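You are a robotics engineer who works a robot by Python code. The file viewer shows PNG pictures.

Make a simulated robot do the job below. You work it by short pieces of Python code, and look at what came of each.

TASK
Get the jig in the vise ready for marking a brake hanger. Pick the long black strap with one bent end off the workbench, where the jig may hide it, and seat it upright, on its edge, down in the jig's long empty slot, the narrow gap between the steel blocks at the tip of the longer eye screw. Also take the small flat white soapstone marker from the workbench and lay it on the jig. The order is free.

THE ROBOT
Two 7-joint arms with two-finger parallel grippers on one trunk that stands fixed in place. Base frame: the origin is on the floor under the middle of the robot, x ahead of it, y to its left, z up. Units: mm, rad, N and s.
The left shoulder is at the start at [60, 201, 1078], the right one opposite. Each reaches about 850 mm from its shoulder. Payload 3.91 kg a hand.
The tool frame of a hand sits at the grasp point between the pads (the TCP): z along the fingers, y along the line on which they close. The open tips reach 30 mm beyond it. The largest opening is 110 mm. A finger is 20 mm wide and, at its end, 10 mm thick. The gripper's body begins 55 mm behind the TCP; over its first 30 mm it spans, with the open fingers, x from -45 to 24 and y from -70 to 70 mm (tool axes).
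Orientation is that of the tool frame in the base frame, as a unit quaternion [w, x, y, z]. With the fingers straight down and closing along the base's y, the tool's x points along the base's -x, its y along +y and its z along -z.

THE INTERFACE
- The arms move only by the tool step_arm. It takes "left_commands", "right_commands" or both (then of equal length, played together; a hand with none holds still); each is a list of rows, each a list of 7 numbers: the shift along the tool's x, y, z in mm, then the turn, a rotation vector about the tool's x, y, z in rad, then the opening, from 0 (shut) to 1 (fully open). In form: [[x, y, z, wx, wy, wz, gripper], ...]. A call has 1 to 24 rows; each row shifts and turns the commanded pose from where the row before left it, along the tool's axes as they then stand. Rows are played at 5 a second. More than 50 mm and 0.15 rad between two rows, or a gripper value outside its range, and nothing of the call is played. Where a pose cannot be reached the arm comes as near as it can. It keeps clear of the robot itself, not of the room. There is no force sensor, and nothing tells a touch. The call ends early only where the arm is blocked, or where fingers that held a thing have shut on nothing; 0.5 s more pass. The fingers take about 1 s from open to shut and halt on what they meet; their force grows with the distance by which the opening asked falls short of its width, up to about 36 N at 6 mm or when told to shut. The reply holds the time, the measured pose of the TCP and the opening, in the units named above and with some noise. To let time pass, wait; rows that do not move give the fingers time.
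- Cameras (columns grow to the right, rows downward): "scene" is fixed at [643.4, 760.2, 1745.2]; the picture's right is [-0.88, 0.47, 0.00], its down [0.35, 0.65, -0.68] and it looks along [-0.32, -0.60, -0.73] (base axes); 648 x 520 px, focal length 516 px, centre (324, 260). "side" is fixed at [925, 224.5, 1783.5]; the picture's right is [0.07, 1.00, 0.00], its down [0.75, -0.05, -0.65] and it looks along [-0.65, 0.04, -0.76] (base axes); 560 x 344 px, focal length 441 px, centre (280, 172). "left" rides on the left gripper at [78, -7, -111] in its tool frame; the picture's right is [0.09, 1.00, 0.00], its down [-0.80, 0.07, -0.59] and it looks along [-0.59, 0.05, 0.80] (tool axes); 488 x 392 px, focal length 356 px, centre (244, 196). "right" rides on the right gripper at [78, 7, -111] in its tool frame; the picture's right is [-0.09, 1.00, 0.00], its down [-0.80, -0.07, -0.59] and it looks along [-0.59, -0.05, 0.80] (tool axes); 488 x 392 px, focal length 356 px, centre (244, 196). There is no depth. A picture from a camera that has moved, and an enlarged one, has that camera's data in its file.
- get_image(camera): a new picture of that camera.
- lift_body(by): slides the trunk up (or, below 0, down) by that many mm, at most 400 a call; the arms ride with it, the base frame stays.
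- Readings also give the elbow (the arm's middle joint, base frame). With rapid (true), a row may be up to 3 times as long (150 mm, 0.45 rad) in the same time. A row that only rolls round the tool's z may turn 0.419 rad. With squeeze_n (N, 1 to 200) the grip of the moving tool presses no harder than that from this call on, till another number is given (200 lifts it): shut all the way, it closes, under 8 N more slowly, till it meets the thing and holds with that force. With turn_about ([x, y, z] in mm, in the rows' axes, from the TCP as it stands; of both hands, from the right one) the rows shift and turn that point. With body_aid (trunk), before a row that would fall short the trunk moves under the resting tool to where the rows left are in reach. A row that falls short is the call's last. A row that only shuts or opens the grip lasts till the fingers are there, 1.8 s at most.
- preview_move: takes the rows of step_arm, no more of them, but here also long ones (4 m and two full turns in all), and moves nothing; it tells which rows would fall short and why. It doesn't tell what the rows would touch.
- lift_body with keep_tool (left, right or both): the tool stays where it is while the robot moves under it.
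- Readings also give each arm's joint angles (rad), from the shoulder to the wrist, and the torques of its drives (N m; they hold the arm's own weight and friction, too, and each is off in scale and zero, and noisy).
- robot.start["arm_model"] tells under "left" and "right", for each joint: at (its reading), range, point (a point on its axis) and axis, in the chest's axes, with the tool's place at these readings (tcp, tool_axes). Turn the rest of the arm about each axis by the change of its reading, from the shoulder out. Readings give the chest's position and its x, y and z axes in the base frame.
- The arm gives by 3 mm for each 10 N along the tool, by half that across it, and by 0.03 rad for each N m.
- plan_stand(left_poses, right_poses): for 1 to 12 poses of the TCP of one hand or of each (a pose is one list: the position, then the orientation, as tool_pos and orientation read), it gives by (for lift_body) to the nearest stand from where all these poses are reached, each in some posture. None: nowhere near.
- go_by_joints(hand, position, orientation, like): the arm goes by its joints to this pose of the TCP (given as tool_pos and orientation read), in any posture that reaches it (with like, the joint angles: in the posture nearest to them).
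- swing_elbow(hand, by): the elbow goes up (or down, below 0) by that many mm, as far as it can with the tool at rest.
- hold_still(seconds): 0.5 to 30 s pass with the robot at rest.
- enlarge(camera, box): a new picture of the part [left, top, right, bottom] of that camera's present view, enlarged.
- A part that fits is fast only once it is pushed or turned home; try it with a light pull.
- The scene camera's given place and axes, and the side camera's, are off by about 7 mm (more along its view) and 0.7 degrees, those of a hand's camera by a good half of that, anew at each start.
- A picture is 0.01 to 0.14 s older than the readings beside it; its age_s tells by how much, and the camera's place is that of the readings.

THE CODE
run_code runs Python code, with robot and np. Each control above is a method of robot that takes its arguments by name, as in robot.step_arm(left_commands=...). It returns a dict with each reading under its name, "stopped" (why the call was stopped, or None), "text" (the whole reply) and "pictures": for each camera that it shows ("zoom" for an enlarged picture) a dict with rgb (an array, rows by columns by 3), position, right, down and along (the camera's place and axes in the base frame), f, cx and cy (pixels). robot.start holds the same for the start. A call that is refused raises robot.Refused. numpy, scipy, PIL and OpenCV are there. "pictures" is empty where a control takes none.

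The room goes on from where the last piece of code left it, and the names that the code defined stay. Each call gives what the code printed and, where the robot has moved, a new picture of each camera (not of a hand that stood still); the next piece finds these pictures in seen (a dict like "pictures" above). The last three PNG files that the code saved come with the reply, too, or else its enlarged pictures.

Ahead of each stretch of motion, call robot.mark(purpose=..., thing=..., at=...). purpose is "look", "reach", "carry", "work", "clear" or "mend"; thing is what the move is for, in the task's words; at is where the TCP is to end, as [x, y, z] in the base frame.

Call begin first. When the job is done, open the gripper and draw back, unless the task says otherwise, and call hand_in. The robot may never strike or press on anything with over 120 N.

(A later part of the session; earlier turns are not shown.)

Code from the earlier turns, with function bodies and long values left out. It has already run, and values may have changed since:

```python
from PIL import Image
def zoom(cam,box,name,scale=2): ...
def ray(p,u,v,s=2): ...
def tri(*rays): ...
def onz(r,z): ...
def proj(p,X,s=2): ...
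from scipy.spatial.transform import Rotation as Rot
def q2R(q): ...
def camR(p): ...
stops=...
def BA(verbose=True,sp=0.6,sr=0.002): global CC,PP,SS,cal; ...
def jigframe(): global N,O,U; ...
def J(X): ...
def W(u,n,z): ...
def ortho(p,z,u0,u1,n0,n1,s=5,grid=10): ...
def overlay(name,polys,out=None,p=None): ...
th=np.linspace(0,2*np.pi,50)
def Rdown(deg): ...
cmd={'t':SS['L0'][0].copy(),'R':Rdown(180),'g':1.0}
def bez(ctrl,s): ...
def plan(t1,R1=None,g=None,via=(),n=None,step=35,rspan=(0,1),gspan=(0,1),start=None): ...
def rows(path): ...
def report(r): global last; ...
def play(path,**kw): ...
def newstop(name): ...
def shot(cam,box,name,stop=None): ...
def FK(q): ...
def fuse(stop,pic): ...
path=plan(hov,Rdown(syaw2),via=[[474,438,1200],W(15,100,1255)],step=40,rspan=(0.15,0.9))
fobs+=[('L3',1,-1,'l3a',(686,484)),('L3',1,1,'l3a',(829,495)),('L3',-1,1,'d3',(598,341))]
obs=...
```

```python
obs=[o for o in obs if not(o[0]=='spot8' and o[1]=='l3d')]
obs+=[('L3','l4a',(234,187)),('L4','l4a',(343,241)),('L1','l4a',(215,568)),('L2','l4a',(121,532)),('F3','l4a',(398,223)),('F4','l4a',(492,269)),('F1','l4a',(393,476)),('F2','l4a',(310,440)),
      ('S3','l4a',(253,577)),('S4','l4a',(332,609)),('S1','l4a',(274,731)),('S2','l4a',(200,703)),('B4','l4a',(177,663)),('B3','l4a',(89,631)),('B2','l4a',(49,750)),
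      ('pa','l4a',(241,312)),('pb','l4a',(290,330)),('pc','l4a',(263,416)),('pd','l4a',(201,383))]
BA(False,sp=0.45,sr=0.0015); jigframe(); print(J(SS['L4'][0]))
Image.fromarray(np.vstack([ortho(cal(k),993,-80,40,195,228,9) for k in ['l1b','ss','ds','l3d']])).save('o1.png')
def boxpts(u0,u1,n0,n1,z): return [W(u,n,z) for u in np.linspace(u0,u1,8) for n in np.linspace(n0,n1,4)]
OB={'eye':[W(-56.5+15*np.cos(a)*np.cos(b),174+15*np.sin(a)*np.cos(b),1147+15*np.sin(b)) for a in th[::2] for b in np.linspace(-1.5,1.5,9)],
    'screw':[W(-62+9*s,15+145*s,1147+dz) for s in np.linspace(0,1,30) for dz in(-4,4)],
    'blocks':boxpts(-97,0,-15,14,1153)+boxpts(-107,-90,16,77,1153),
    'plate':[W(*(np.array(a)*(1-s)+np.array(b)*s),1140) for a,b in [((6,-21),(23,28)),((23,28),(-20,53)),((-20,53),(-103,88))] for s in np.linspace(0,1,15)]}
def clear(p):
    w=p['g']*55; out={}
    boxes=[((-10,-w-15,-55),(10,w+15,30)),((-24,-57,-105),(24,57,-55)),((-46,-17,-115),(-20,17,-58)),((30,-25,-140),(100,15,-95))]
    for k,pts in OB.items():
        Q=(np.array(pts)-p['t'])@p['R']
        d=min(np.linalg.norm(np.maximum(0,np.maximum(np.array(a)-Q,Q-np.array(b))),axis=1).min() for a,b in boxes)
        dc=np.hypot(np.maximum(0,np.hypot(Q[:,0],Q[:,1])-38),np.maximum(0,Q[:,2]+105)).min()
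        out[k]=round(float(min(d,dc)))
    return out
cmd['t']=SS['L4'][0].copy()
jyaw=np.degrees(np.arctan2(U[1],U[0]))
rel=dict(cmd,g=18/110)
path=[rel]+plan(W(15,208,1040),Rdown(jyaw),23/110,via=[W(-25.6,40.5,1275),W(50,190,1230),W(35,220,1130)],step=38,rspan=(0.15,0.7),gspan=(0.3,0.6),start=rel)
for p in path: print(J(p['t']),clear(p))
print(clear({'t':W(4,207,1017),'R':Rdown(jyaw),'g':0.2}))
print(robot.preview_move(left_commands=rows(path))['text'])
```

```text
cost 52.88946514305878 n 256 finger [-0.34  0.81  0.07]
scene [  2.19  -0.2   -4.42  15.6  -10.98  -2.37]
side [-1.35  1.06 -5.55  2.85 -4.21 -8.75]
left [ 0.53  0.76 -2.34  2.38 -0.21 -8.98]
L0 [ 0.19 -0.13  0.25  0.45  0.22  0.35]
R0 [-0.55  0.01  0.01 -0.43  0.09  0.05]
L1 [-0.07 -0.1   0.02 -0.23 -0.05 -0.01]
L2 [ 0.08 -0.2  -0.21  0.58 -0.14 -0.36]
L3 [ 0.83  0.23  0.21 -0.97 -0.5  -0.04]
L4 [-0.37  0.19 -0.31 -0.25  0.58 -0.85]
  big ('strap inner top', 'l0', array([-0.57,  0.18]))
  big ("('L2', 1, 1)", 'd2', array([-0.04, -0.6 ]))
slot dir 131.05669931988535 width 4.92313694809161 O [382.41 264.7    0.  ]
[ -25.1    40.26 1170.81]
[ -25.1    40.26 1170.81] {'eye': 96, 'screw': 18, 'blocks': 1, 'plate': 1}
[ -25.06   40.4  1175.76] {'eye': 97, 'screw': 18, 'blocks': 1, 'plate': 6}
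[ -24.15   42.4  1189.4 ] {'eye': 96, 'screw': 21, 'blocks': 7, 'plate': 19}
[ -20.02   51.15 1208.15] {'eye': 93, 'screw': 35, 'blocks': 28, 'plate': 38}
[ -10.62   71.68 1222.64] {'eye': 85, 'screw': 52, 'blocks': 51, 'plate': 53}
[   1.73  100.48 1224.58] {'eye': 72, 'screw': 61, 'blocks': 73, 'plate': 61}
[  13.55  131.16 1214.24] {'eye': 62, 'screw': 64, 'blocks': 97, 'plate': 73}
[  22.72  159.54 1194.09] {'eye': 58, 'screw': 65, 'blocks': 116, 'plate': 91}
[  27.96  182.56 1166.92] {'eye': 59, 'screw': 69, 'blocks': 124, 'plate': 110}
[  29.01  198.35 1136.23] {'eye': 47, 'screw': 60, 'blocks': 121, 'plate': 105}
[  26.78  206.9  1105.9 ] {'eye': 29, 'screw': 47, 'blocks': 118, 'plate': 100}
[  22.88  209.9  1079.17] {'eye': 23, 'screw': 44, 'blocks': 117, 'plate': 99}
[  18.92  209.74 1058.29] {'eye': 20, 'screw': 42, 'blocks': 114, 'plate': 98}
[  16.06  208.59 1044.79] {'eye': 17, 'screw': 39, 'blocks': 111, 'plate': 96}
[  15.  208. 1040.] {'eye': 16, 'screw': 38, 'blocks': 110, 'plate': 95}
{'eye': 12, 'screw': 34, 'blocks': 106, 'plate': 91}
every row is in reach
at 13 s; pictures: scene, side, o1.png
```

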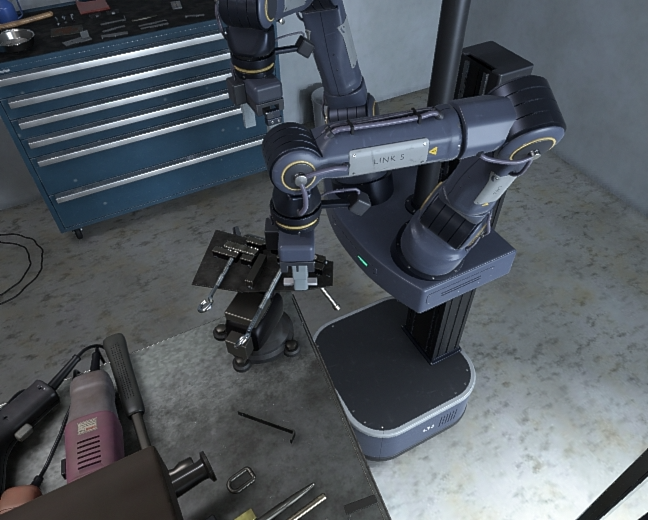

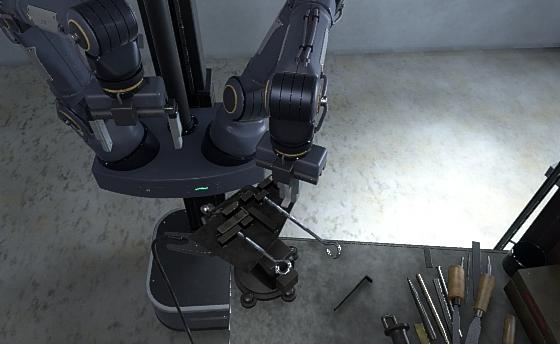

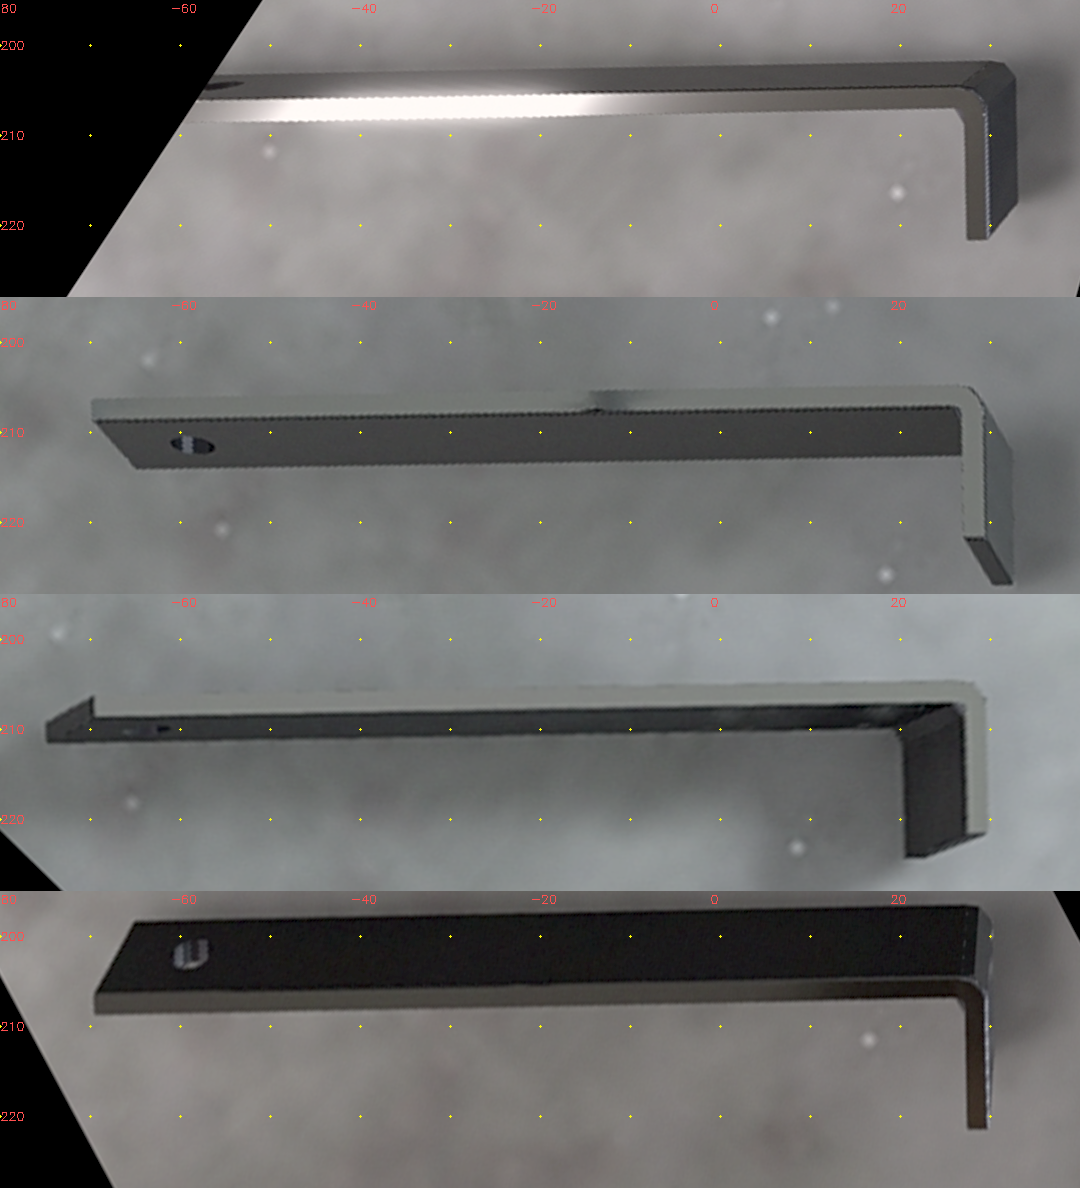

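```python
robot.mark(purpose='clear',thing='soapstone marker',at=cmd['t'].tolist())
r=play([rel])
robot.mark(purpose='reach',thing='long black strap',at=W(6,206.2,1017.5).tolist())
path=plan(W(16,207,1040),Rdown(jyaw+0.96),23/110,via=[W(-25.1,40.3,1285),W(50,190,1230),W(38,220,1130)],n=16,rspan=(0.15,0.7),gspan=(0.3,0.6))
r=play(path)
newstop('L5')
shot('left',[100,0,400,240],'l5a','L5'); shot('scene',[222,385,330,472],'s5'); shot('side',[305,245,415,313],'d5')
fuse('L5','l5a'); print(J(stops['L5'][0]))
print({k:proj(cal('l5a'),PP[k]).round() .tolist() for k in PP if k[:2] in('sp','st')})
```

```text
stopped None t 13.5 pos [ 427.4  271.3 1171.3] err [-1.85 -0.92  0.49] rot err mrad [-3.42  2.88 -4.04] w 18.2
  elbow [118.6, 342.6, 1382.7] chest [1.9, 1.7, 1077.7] q [0.428, 0.206, 0.644, 1.492, -0.469, 1.566, -0.234] tau [-2.95, -9.19, 2.52, -5.19, 0.08, 0.03, 0.03]
stopped None t 17.0 pos [ 527.4  411.7 1041.7] err [-0.59 -1.03  1.7 ] rot err mrad [ 2.64  1.01 -3.25] w 21.1
  elbow [216.0, 405.4, 1296.3] chest [2.3, 2.1, 1077.6] q [0.637, 0.616, 0.607, 1.192, -0.693, 1.415, -0.853] tau [-4.81, -15.57, 3.47, -4.06, 0.05, 0.02, 0.09]
l5a (392, 488, 3) 579.9 234.2 318.8
s5 (520, 648, 3) 3081.8 610.9 -747.1
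d5 (344, 560, 3) 2230.1 -124.7 -369.3
L5 [ 527.4  411.7 1041.7] [ 527.48  412.46 1042.93] [ 0.92 -0.71 -1.73]
[  15.87  206.16 1042.31]
{'spot1': [555.0, 400.0], 'spot2': [372.0, 453.0], 'spot3': [256.0, 576.0], 'spot4': [182.0, 328.0], 'spot5': [153.0, 248.0], 'spot6': [367.0, 414.0], 'spot7': [326.0, 607.0], 'spot8': [471.0, 741.0], 'strap free top': [425.0, 819.0], 'strap inner top': [486.0, 360.0], 'strap tip bot': [575.0, 332.0], 'strap tip top': [581.0, 358.0]}
at 17 s; pictures: scene, left, side, l5a.png, s5.png, d5.png
```

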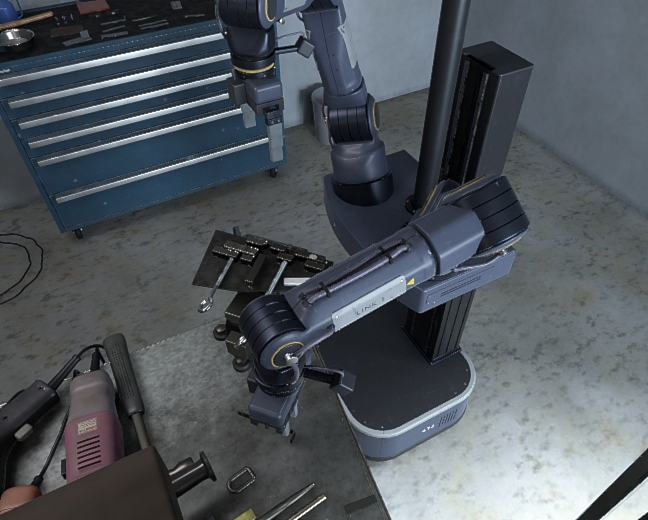

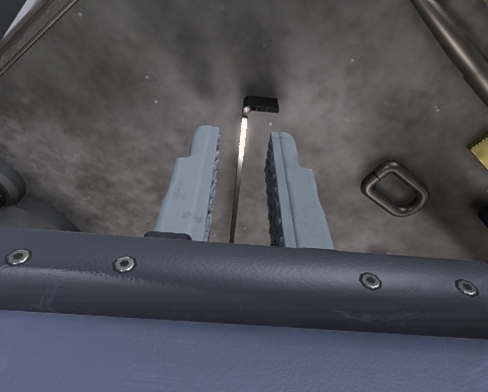

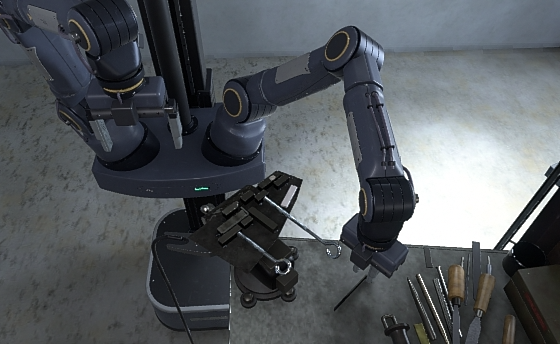

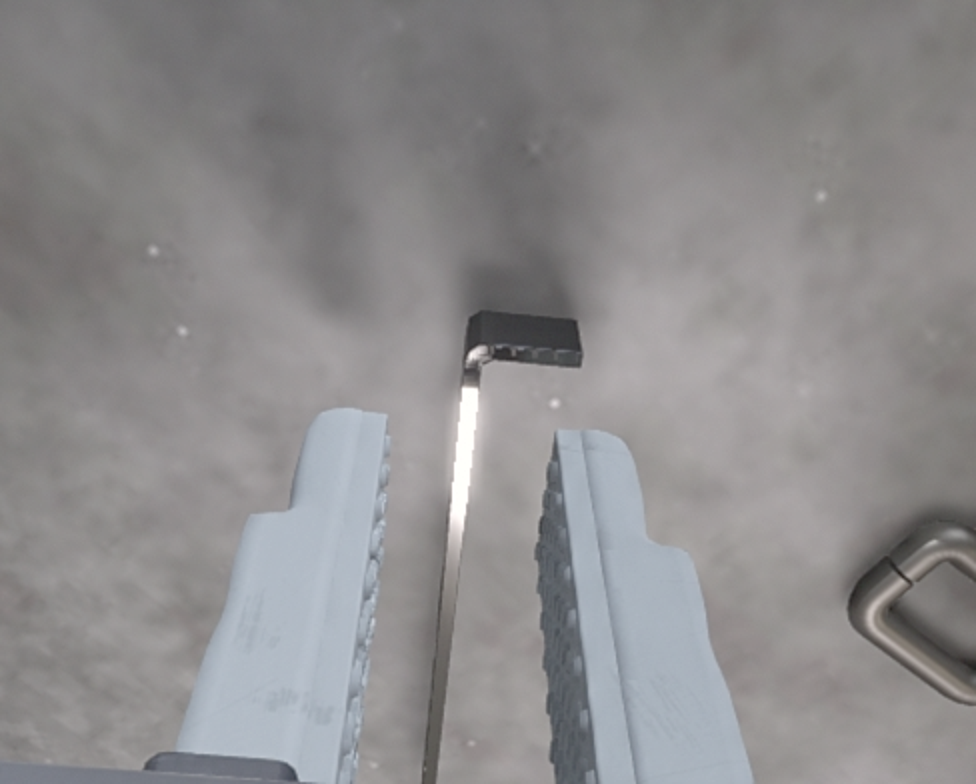

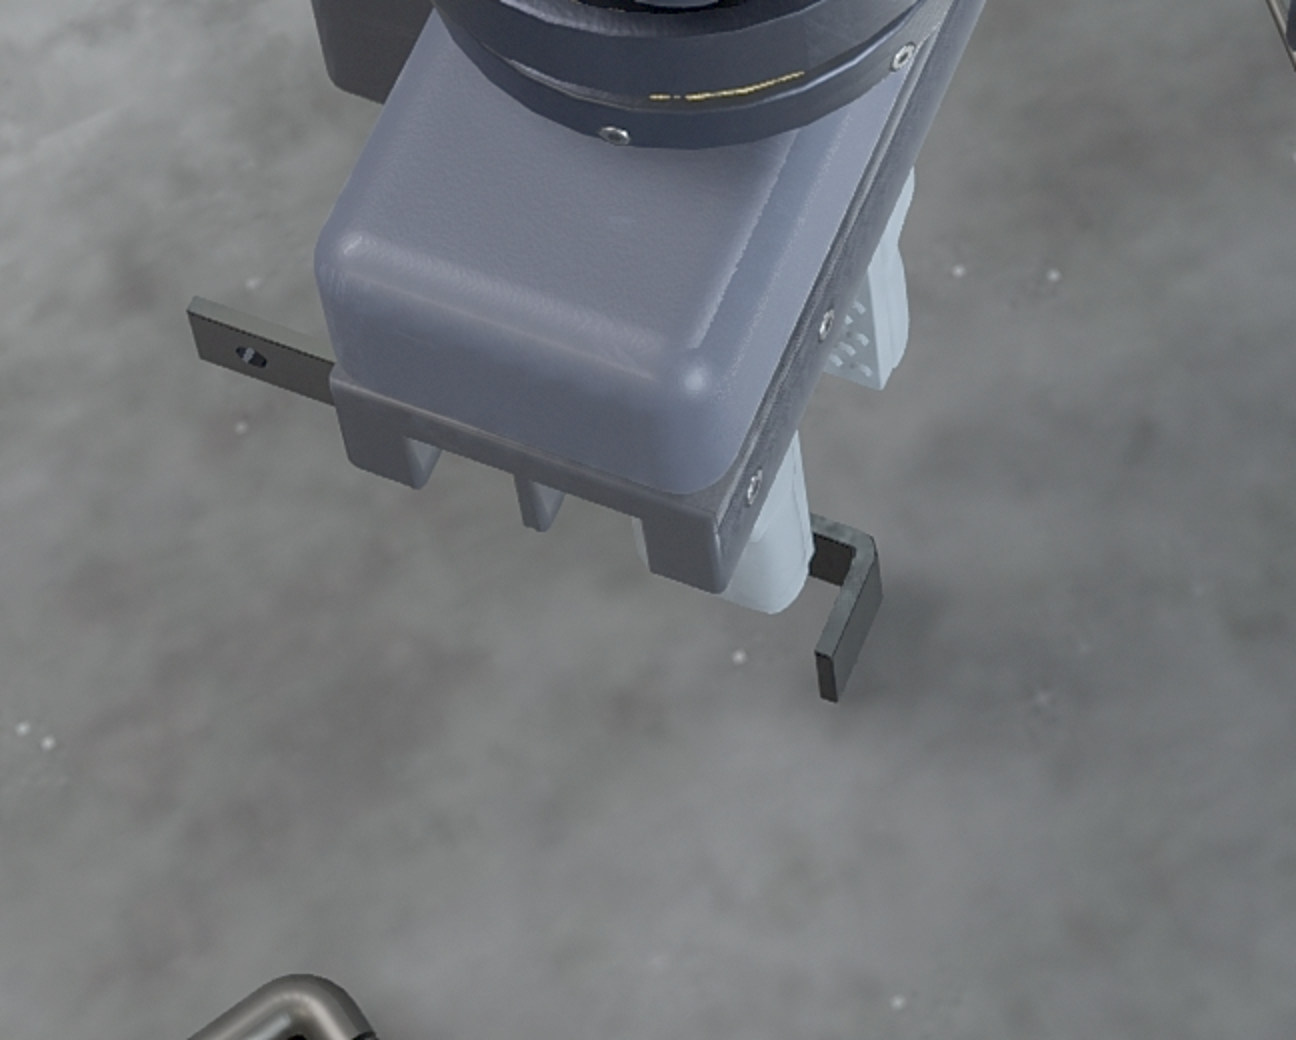

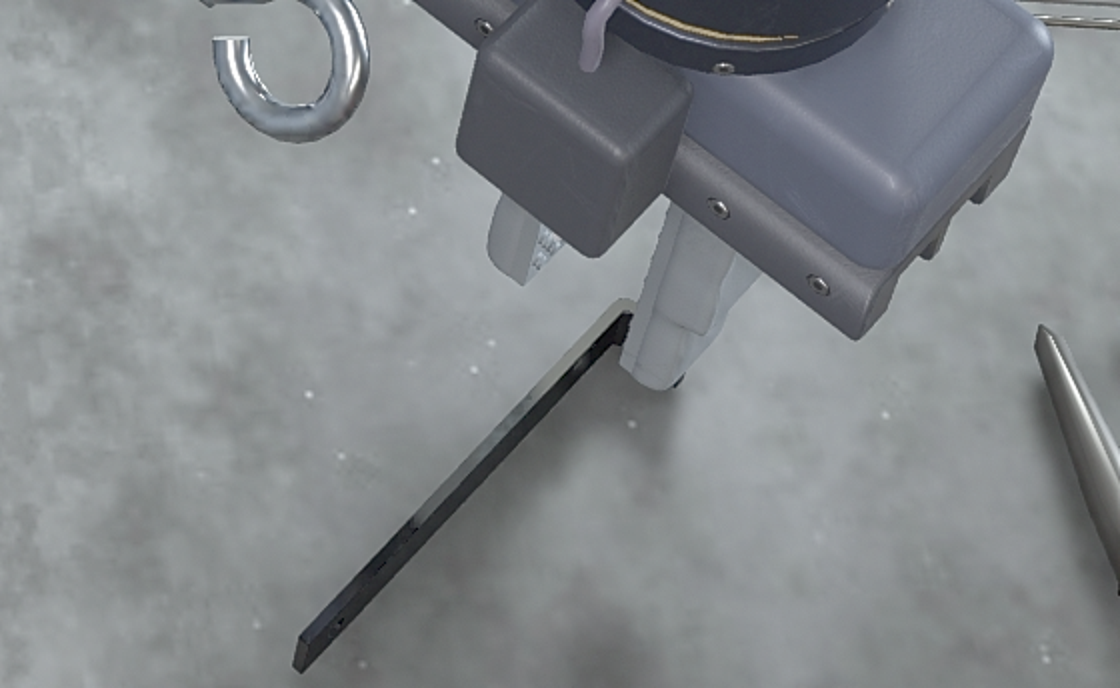

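```python
obs+=[('spot1','l5a',(555,403)),('spot4','l5a',(182,331)),('spot5','l5a',(153,251)),('spot8','l5a',(471,744)),('strap tip top','l5a',(582,360)),
      ('spot9','l5a',(821,196)),('spot9','s5',(898,1002)),('spot9','d5',(885,415)),('spot9','l1a',(567,650))]
fobs+=[('L5',1,-1,'l5a',(387,415)),('L5',1,1,'l5a',(556,430)),('L5',-1,-1,'d5',(524,286)),('L5',-1,1,'d5',(619,366)),('L5',1,-1,'s5',(881,391))]
BA(False,sp=0.45,sr=0.0015); jigframe(); jyaw=np.degrees(np.arctan2(U[1],U[0]))
def show(s): print(s,'TCP',J(SS[s][0]),'tip',J(SS[s][0]+SS[s][1][:,2]*30),'rot vs slot mrad',Rot.from_matrix(Rdown(jyaw).T@SS[s][1]).as_rotvec()*1000)
show('L5')
for k in PP:
    if k[:2]=='st': print(k,J(PP[k]))
cmd['t']=SS['L5'][0].copy()
r=play(plan(W(6,206.2,1017.3),via=[W(8,206.2,1030)],n=6))
newstop('L6')
shot('left',[100,0,400,240],'l6a','L6'); shot('scene',[222,385,330,472],'s6'); shot('side',[305,245,415,313],'d6')
fuse('L6','l6a'); print(J(stops['L6'][0]))
print({k:proj(cal('l6a'),PP[k]).round() .tolist() for k in PP if k[:2] in('sp','st')})
```

```text
cost 55.97084047561813 n 281 finger [-0.36  0.83  0.07]
scene [  2.58  -0.29  -4.37  15.54 -11.48  -2.2 ]
side [-1.51  1.   -5.58  2.79 -4.07 -8.68]
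left [ 0.54  0.75 -2.33  2.3  -0.35 -8.85]
L0 [ 0.19 -0.14  0.25  0.42  0.09  0.23]
R0 [-0.54 -0.01  0.05 -0.4   0.09  0.08]
L1 [-0.01 -0.14  0.05 -0.05 -0.09 -0.01]
L2 [ 0.15 -0.25 -0.17  0.62 -0.16 -0.43]
L3 [ 0.84  0.19  0.25 -1.16 -0.51 -0.07]
L4 [-0.35  0.16 -0.29 -0.23  0.57 -0.88]
L5 [-0.14  0.19 -0.16  0.11  0.22  0.41]
  big ('strap inner top', 'l0', array([-0.57,  0.18]))
  big ("('L2', 1, 1)", 'd2', array([-0.02, -0.58]))
slot dir 131.0475796187536 width 4.922402675110902 O [382.42 264.67   0.  ]
L5 TCP [  16.18  206.19 1042.15] tip [  16.2   206.1  1012.15] rot vs slot mrad [  3.21   0.85 -20.62]
strap free top [-69.59 207.67 993.08]
strap inner top [ 26.61 207.64 993.42]
strap tip bot [ 27.32 221.75 980.05]
strap tip top [ 28.4  221.66 992.8 ]
stopped None t 18.5 pos [ 533.4  404.5 1015.8] err [-0.59 -0.1  -1.5 ] rot err mrad [ 2.64  1.01 -3.25] w 21.1
  elbow [228.1, 408.4, 1289.4] chest [2.3, 2.1, 1077.6] q [0.627, 0.658, 0.588, 1.218, -0.71, 1.356, -0.826] tau [-4.56, -15.99, 3.51, -4.27, -0.02, -0.01, 0.04]
l6a (392, 488, 3) 579.9 234.2 318.8
s6 (520, 648, 3) 3081.8 610.9 -747.1
d6 (344, 560, 3) 2230.1 -124.7 -369.3
L6 [ 533.4  404.5 1015.8] [ 535.18  404.4  1014.21] [ 0.99 -0.21  0.95]
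[   5.69  206.33 1015.  ]
{'spot1': [575.0, 417.0], 'spot2': [361.0, 477.0], 'spot3': [229.0, 618.0], 'spot4': [137.0, 333.0], 'spot5': [100.0, 238.0], 'spot6': [356.0, 433.0], 'spot7': [310.0, 653.0], 'spot8': [476.0, 801.0], 'spot9': [897.0, 172.0], 'strap free top': [424.0, 892.0], 'strap inner top': [495.0, 371.0], 'strap tip bot': [600.0, 337.0], 'strap tip top': [609.0, 368.0]}
at 19 s; pictures: scene, left, side, l6a.png, s6.png, d6.png
```

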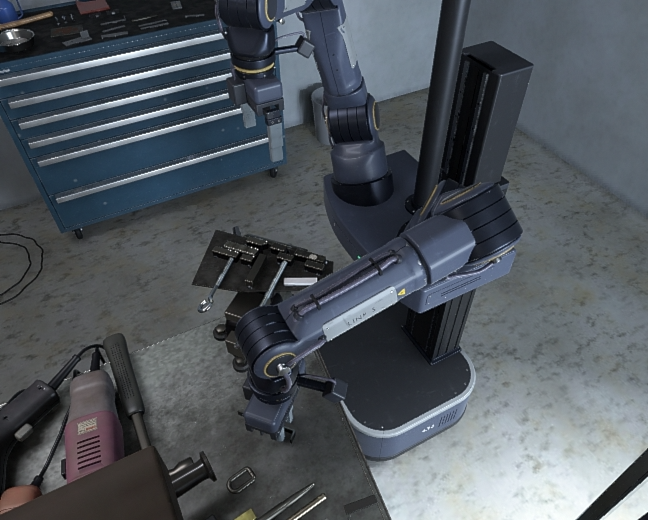

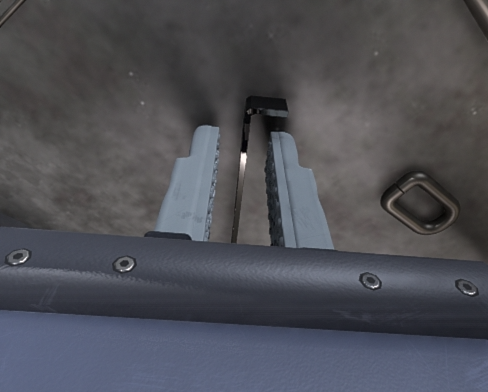

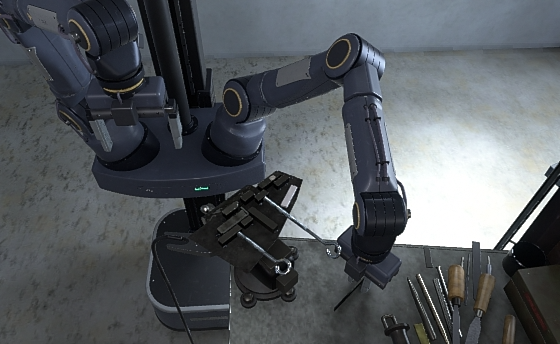

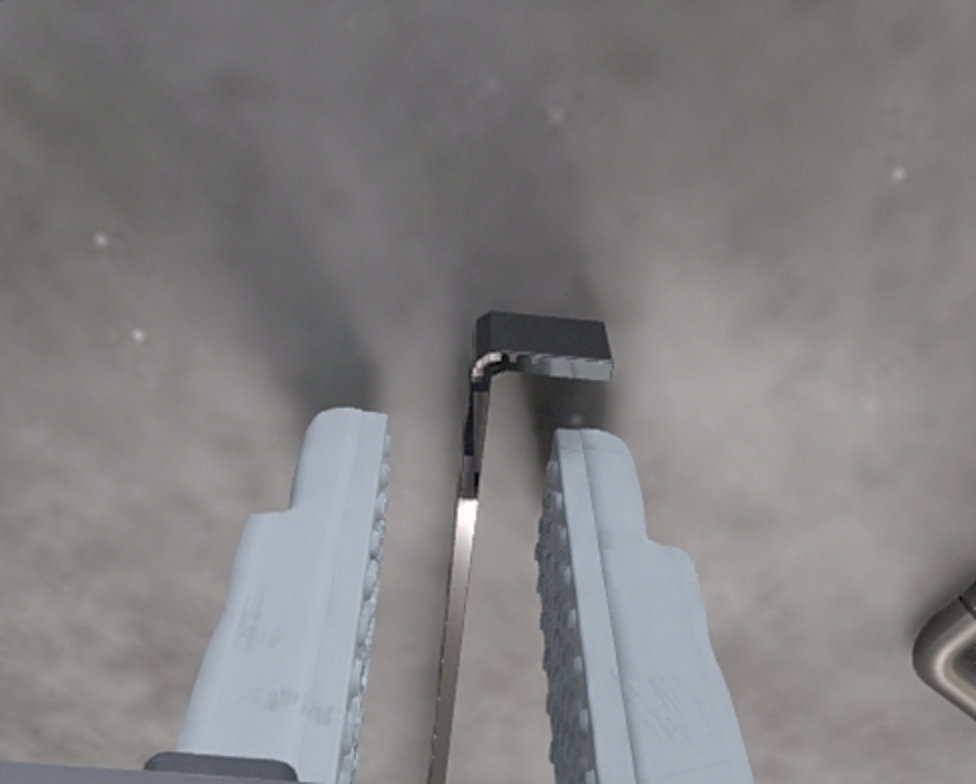

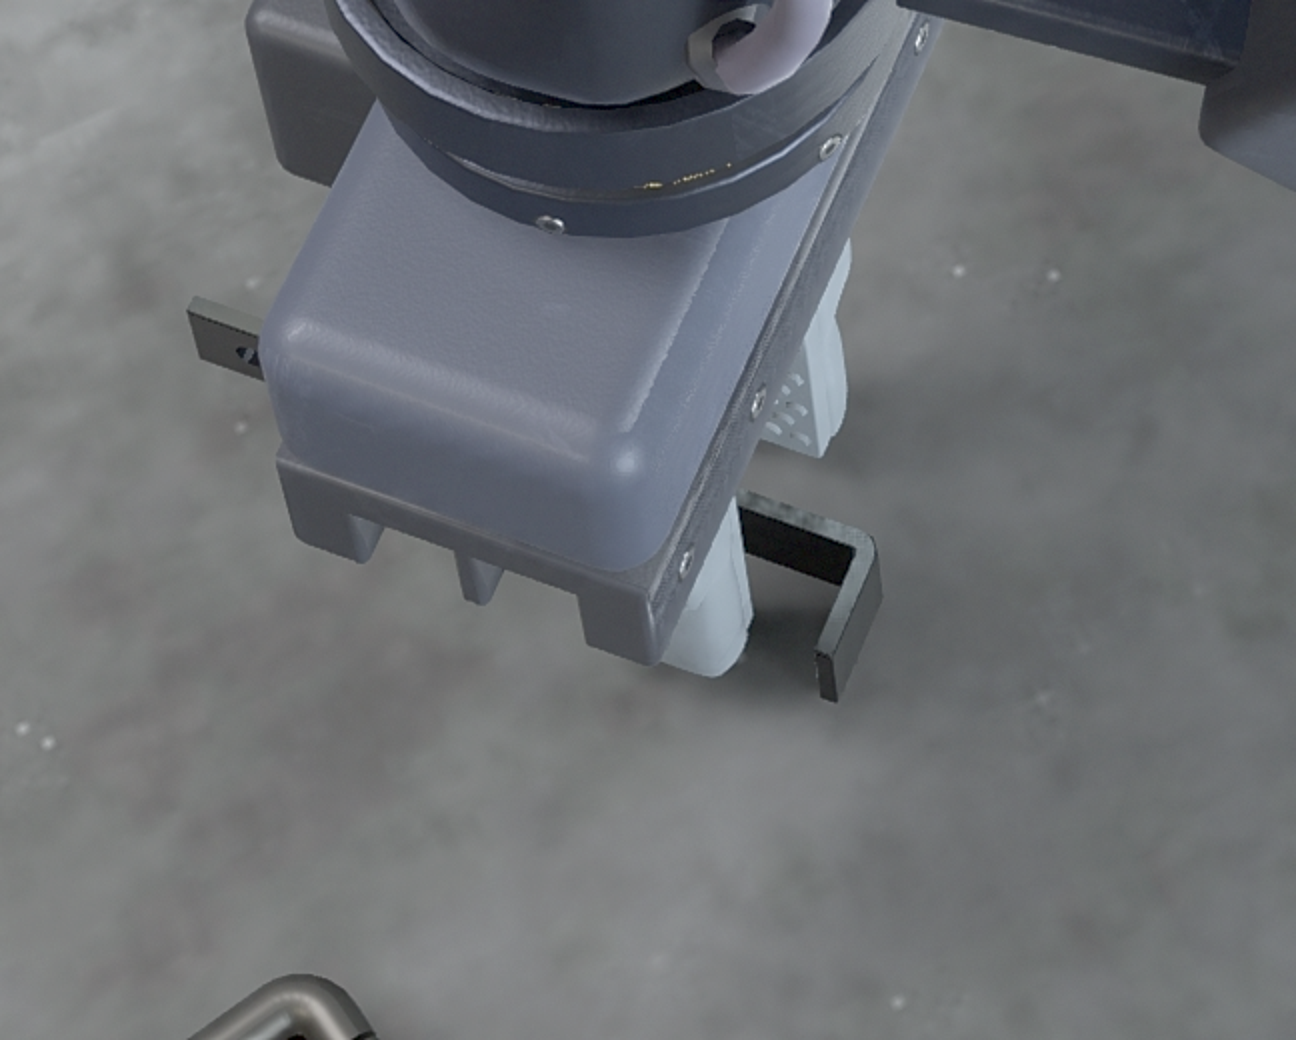

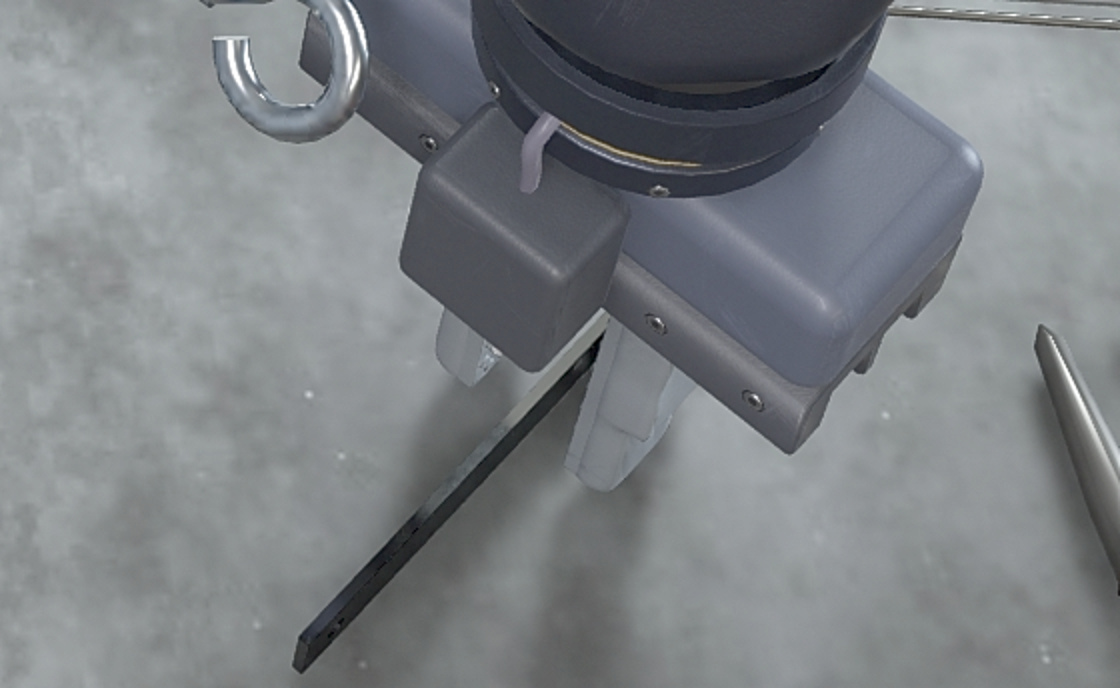

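```python
obs+=[('spot1','l6a',(577,419)),('spot4','l6a',(138,335)),('spot5','l6a',(101,240)),('strap tip top','l6a',(612,371)),('spot9','l6a',(898,173))]
fobs+=[('L6',1,-1,'l6a',(387,415)),('L6',1,1,'l6a',(556,430)),('L6',-1,-1,'d6',(472,388)),('L6',-1,1,'d6',(564,468)),('L6',1,-1,'s6',(820,459))]
BA(False,sp=0.45,sr=0.0015); jigframe(); show('L5'); show('L6')
for k in PP:
    if k[:2]=='st': print(k,J(PP[k]),SS['L6'][1].T@(PP[k]-SS['L6'][0]))
```

```text
cost 59.45850070285737 n 301 finger [-0.36  0.86  0.07]
scene [  2.69  -0.42  -4.49  15.38 -11.62  -2.05]
side [-1.6   0.94 -5.68  2.71 -3.96 -8.66]
left [ 0.53  0.7  -2.37  2.04 -0.32 -8.84]
L0 [ 0.16 -0.13  0.24  0.45  0.08  0.28]
R0 [-0.55 -0.03  0.06 -0.4   0.1   0.1 ]
L1 [ 0.05 -0.13  0.08 -0.   -0.11 -0.1 ]
L2 [ 0.21 -0.24 -0.14  0.65 -0.18 -0.52]
L3 [ 0.86  0.18  0.27 -1.24 -0.5  -0.05]
L4 [-0.33  0.15 -0.28 -0.23  0.56 -0.88]
L5 [-0.07  0.2  -0.14  0.1   0.18  0.37]
L6 [-0.19  0.01 -0.11  0.04  0.08  0.08]
  big ('strap inner top', 'l0', array([-0.57,  0.17]))
  big ("('L2', 1, 1)", 'd2', array([ 0.  , -0.58]))
  big ("('L6', -1, 1)", 'd6', array([-0.06, -0.62]))
slot dir 131.047906880651 width 4.923152790187089 O [382.43 264.66   0.  ]
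L5 TCP [  16.15  206.25 1042.17] tip [  16.17  206.15 1012.17] rot vs slot mrad [  3.21   0.82 -20.66]
L6 TCP [   5.83  206.19 1014.89] tip [  5.86 206.09 984.89] rot vs slot mrad [  3.19   0.96 -19.61]
strap free top [-69.63 207.73 993.13] [-75.5    0.13  21.68]
strap inner top [ 26.58 207.69 993.45] [20.7   1.98 21.45]
strap tip bot [ 27.29 221.8  980.08] [21.12 16.14 34.78]
strap tip top [ 28.36 221.75 992.86] [22.2  16.07 22.01]
at 19 s; pictures: none, as the robot has not moved
```

```python
cmd['t']=SS['L6'][0].copy()
t1=W(6,206.3,1017.0)
r=play([dict(cmd,t=t1,g=14/110),dict(cmd,t=t1,g=0.0)],squeeze_n=200)
newstop('L7')
shot('left',[100,0,400,240],'l7a','L7'); shot('scene',[222,385,330,472],'s7'); shot('side',[305,245,415,313],'d7')
fuse('L7','l7a'); print(J(stops['L7'][0]))
```

```text
stopped None t 19.2 pos [ 533.7  404.2 1017.6] err [-0.37 -0.46  0.6 ] rot err mrad [ 4.47  0.2  -3.25] w 1.4
  elbow [225.6, 408.8, 1289.8] chest [2.3, 2.1, 1077.6] q [0.625, 0.654, 0.59, 1.215, -0.707, 1.365, -0.827] tau [-4.34, -16.11, 3.85, -4.54, 0.06, 0.05, -0.02]
l7a (392, 488, 3) 579.9 234.2 318.8
s7 (520, 648, 3) 3081.8 610.9 -747.1
d7 (344, 560, 3) 2230.1 -124.7 -369.3
L7 [ 533.7  404.2 1017.6] [ 534.67  405.41 1017.69] [ 0.51 -1.05 -0.11]
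[   6.04  206.48 1017.65]
at 19 s; pictures: scene, left, side, l7a.png, s7.png, d7.png
```

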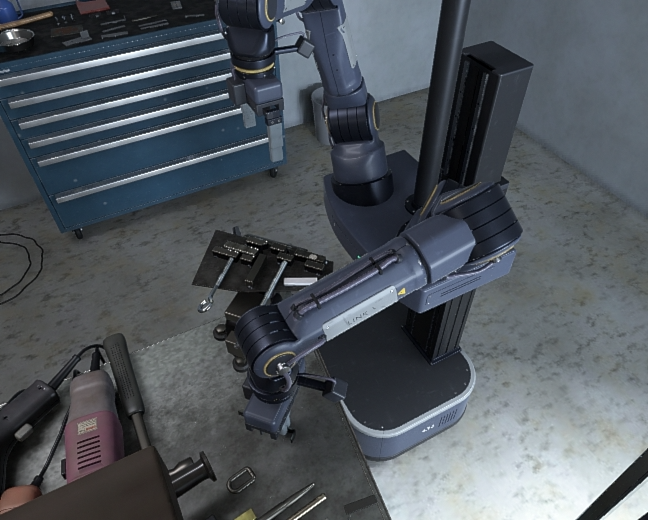

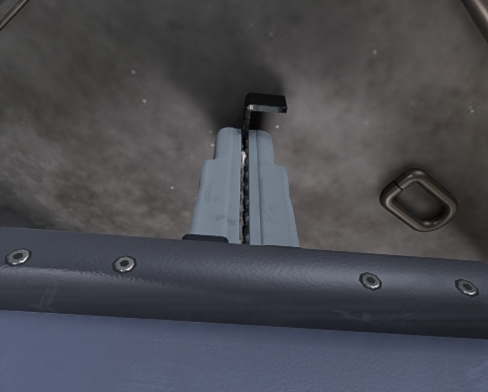

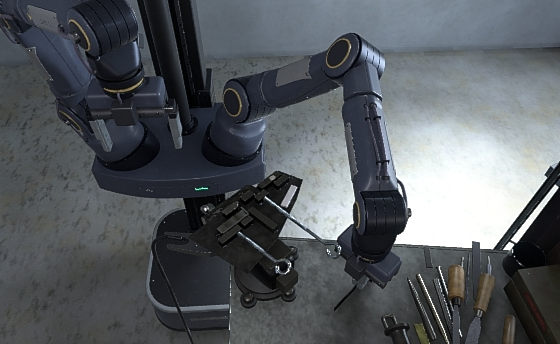

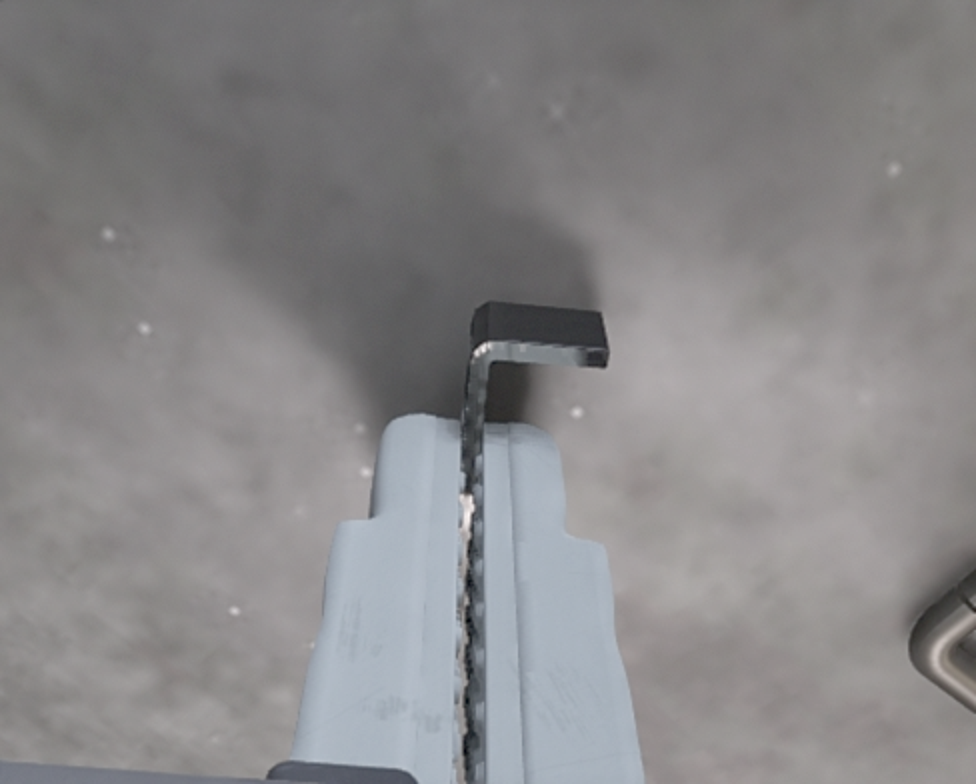

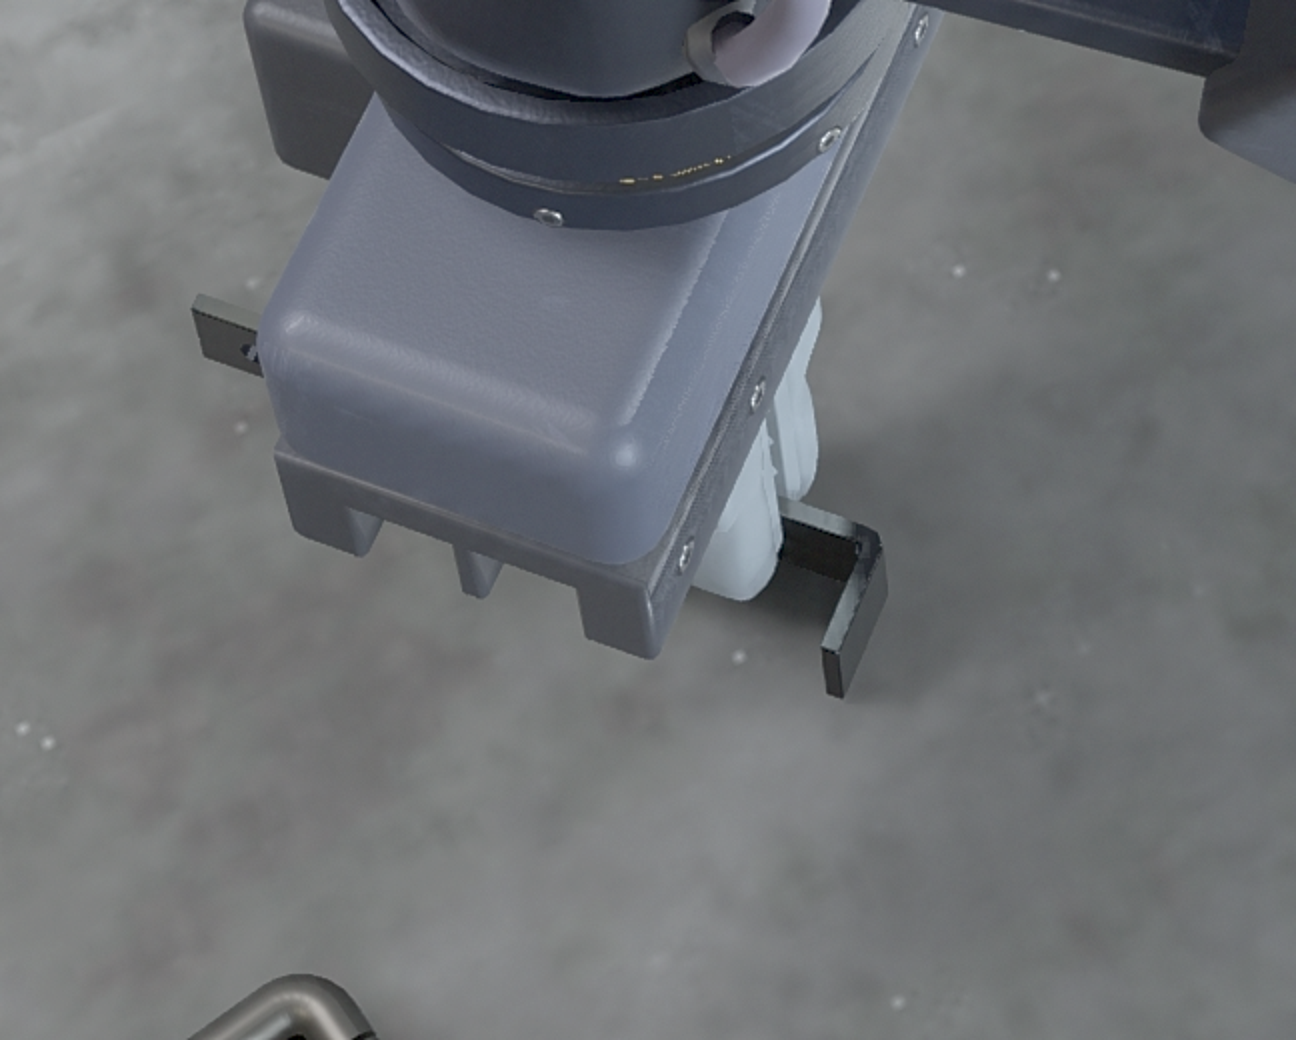

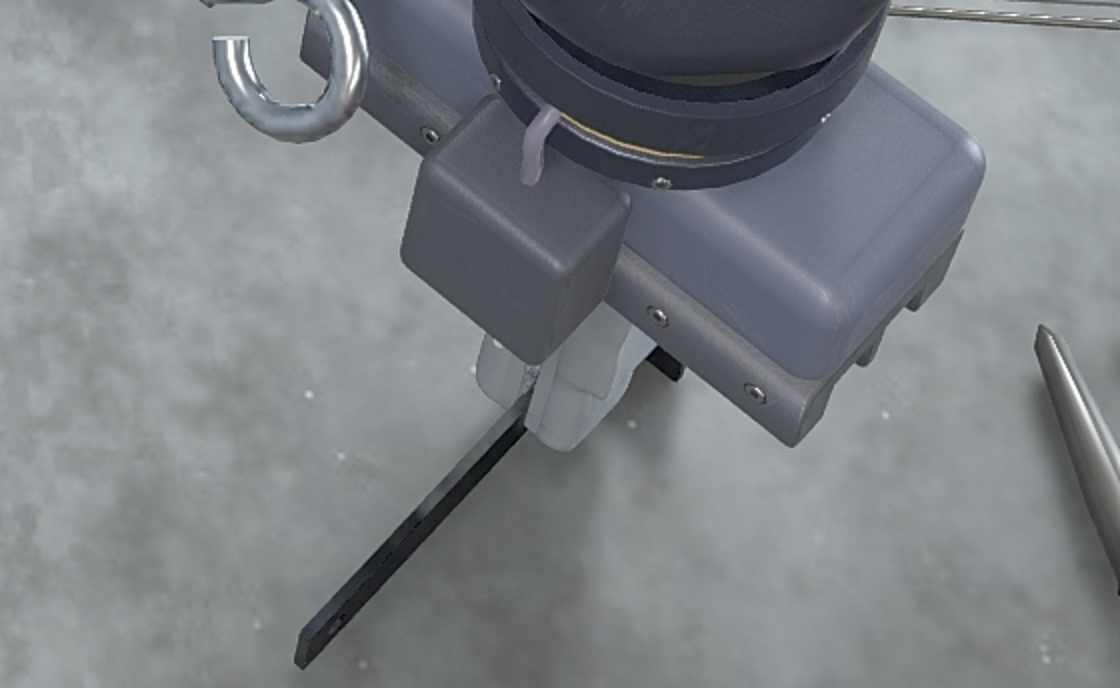

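```python
obs+=[('spot1','l7a',(577,412)),('spot4','l7a',(144,328)),('spot5','l7a',(108,234)),('spot9','l7a',(894,169)),('spot3','l7a',(234,611)),('spot2','l7a',(365,471)),('spot6','l7a',(360,428)),
      ('h7 tip top','l7a',(608,359)),('h7 tip top','s7',(831,650)),('h7 tip bot out','l7a',(601,312)),('h7 tip bot out','s7',(843,698)),('h7 free top','s7',(196,302)),('h7 free top','d7',(305,634)),
      ('h7 free bot','s7',(204,356)),('h7 free bot','d7',(303,670))]
BA(False,sp=0.45,sr=0.0015); jigframe(); show('L7')
H={}
for k in PP:
    if k[:2]=='h7': H[k[3:]]=SS['L7'][1].T@(PP[k]-SS['L7'][0]); print(k,J(PP[k]),H[k[3:]])
cmd['t']=SS['L7'][0].copy()
def clear_strap(p):
    out={}
    for k,pts in OB.items():
        Q=(np.array(pts)-p['t'])@p['R']
        out[k]=round(float(np.linalg.norm(np.maximum(0,np.maximum(np.array((-76,-2,23))-Q,Q-np.array((25,2,38)))),axis=1).min()))
    return out
path=plan(W(-19.5,0.5,1199),Rdown(jyaw-0.15),via=[W(14,214,1075),W(80,270,1130),W(45,220,1350),W(-19.5,0.5,1265)],n=20)
for p in path: print(J(p['t']),clear(p),clear_strap(p))
print(robot.preview_move(left_commands=rows(path))['text'])
```

```text
cost 60.62427079454849 n 319 finger [-0.36  0.86  0.08]
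scene [  2.71  -0.46  -4.58  15.31 -11.66  -2.05]
side [-1.48  0.83 -5.79  2.56 -4.07 -8.78]
left [ 0.51  0.69 -2.36  1.96 -0.23 -8.8 ]
L0 [ 0.16 -0.12  0.25  0.46  0.    0.24]
R0 [-0.52 -0.04  0.05 -0.41  0.09  0.08]
L1 [ 0.09 -0.08  0.12  0.04 -0.12 -0.18]
L2 [ 0.26 -0.19 -0.11  0.7  -0.22 -0.57]
L3 [ 0.88  0.2   0.29 -1.33 -0.52 -0.07]
L4 [-0.3   0.17 -0.27 -0.23  0.55 -0.89]
L5 [-0.03  0.25 -0.12  0.06  0.19  0.34]
L6 [-0.14  0.06 -0.09  0.02  0.08  0.07]
L7 [-0.23 -0.27 -0.14  0.04  0.1   0.21]
  big ('strap inner top', 'l0', array([-0.57,  0.17]))
  big ("('L2', 1, 1)", 'd2', array([ 0.  , -0.58]))
  big ("('L6', -1, 1)", 'd6', array([-0.06, -0.63]))
slot dir 131.04984931523106 width 4.922981887640674 O [382.46 264.68   0.  ]
L7 TCP [   5.98  206.1  1017.51] tip [  5.97 205.96 987.51] rot vs slot mrad [  4.76  -0.27 -20.01]
h7 free bot [-69.1  208.56 980.44] [-75.11   1.14  37.08]
h7 free top [-68.93 207.36 993.75] [-74.91  -0.12  23.78]
h7 tip bot out [ 30.19 221.25 980.57] [23.92 15.81 36.86]
h7 tip top [ 29.21 221.22 993.83] [22.94 15.7  23.6 ]
[   6.49  206.59 1020.66] {'eye': 11, 'screw': 34, 'blocks': 106, 'plate': 91} {'eye': 138, 'screw': 152, 'blocks': 203, 'plate': 188}
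[   8.53  208.46 1029.5 ] {'eye': 11, 'screw': 36, 'blocks': 107, 'plate': 93} {'eye': 130, 'screw': 145, 'blocks': 198, 'plate': 183}
[  12.78  212.11 1042.99] {'eye': 17, 'screw': 41, 'blocks': 111, 'plate': 98} {'eye': 118, 'screw': 133, 'blocks': 191, 'plate': 177}
[  18.99  217.   1060.61] {'eye': 25, 'screw': 47, 'blocks': 118, 'plate': 104} {'eye': 102, 'screw': 119, 'blocks': 184, 'plate': 170}
[  26.11  221.68 1082.31] {'eye': 33, 'screw': 54, 'blocks': 127, 'plate': 112} {'eye': 85, 'screw': 103, 'blocks': 176, 'plate': 164}
[  32.86  224.33 1107.95] {'eye': 43, 'screw': 63, 'blocks': 134, 'plate': 119} {'eye': 66, 'screw': 86, 'blocks': 168, 'plate': 158}
[  37.96  223.04 1136.78] {'eye': 60, 'screw': 78, 'blocks': 142, 'plate': 128} {'eye': 46, 'screw': 70, 'blocks': 159, 'plate': 151}
[  40.37  216.07 1167.2 ] {'eye': 76, 'screw': 93, 'blocks': 151, 'plate': 139} {'eye': 31, 'screw': 58, 'blocks': 148, 'plate': 143}
[  39.46  202.3  1196.74] {'eye': 74, 'screw': 88, 'blocks': 160, 'plate': 145} {'eye': 21, 'screw': 45, 'blocks': 135, 'plate': 131}
[  35.18  181.67 1222.49] {'eye': 79, 'screw': 89, 'blocks': 151, 'plate': 133} {'eye': 26, 'screw': 41, 'blocks': 119, 'plate': 118}
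[  28.14  155.52 1241.82] {'eye': 84, 'screw': 94, 'blocks': 138, 'plate': 119} {'eye': 45, 'screw': 53, 'blocks': 101, 'plate': 104}
[  19.45  126.28 1253.35] {'eye': 91, 'screw': 96, 'blocks': 120, 'plate': 106} {'eye': 67, 'screw': 64, 'blocks': 85, 'plate': 91}
[  10.28   96.62 1257.21] {'eye': 101, 'screw': 95, 'blocks': 100, 'plate': 94} {'eye': 89, 'screw': 68, 'blocks': 73, 'plate': 82}
[   1.56   68.78 1254.53] {'eye': 113, 'screw': 88, 'blocks': 82, 'plate': 85} {'eye': 110, 'screw': 66, 'blocks': 66, 'plate': 77}
[  -6.05   44.44 1246.85] {'eye': 125, 'screw': 79, 'blocks': 66, 'plate': 77} {'eye': 127, 'screw': 58, 'blocks': 57, 'plate': 69}
[ -12.11   24.85 1235.82] {'eye': 135, 'screw': 67, 'blocks': 53, 'plate': 66} {'eye': 141, 'screw': 47, 'blocks': 45, 'plate': 58}
[ -16.36   10.95 1223.19] {'eye': 143, 'screw': 55, 'blocks': 40, 'plate': 56} {'eye': 151, 'screw': 34, 'blocks': 32, 'plate': 46}
[ -18.7     3.21 1211.08] {'eye': 147, 'screw': 45, 'blocks': 28, 'plate': 44} {'eye': 156, 'screw': 24, 'blocks': 20, 'plate': 34}
[ -19.44    0.7  1202.23] {'eye': 146, 'screw': 39, 'blocks': 19, 'plate': 36} {'eye': 157, 'screw': 18, 'blocks': 11, 'plate': 25}
[ -19.5    0.5 1199. ] {'eye': 144, 'screw': 37, 'blocks': 16, 'plate': 34} {'eye': 157, 'screw': 16, 'blocks': 8, 'plate': 22}
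every row is in reach
at 19 s; pictures: scene, side
```

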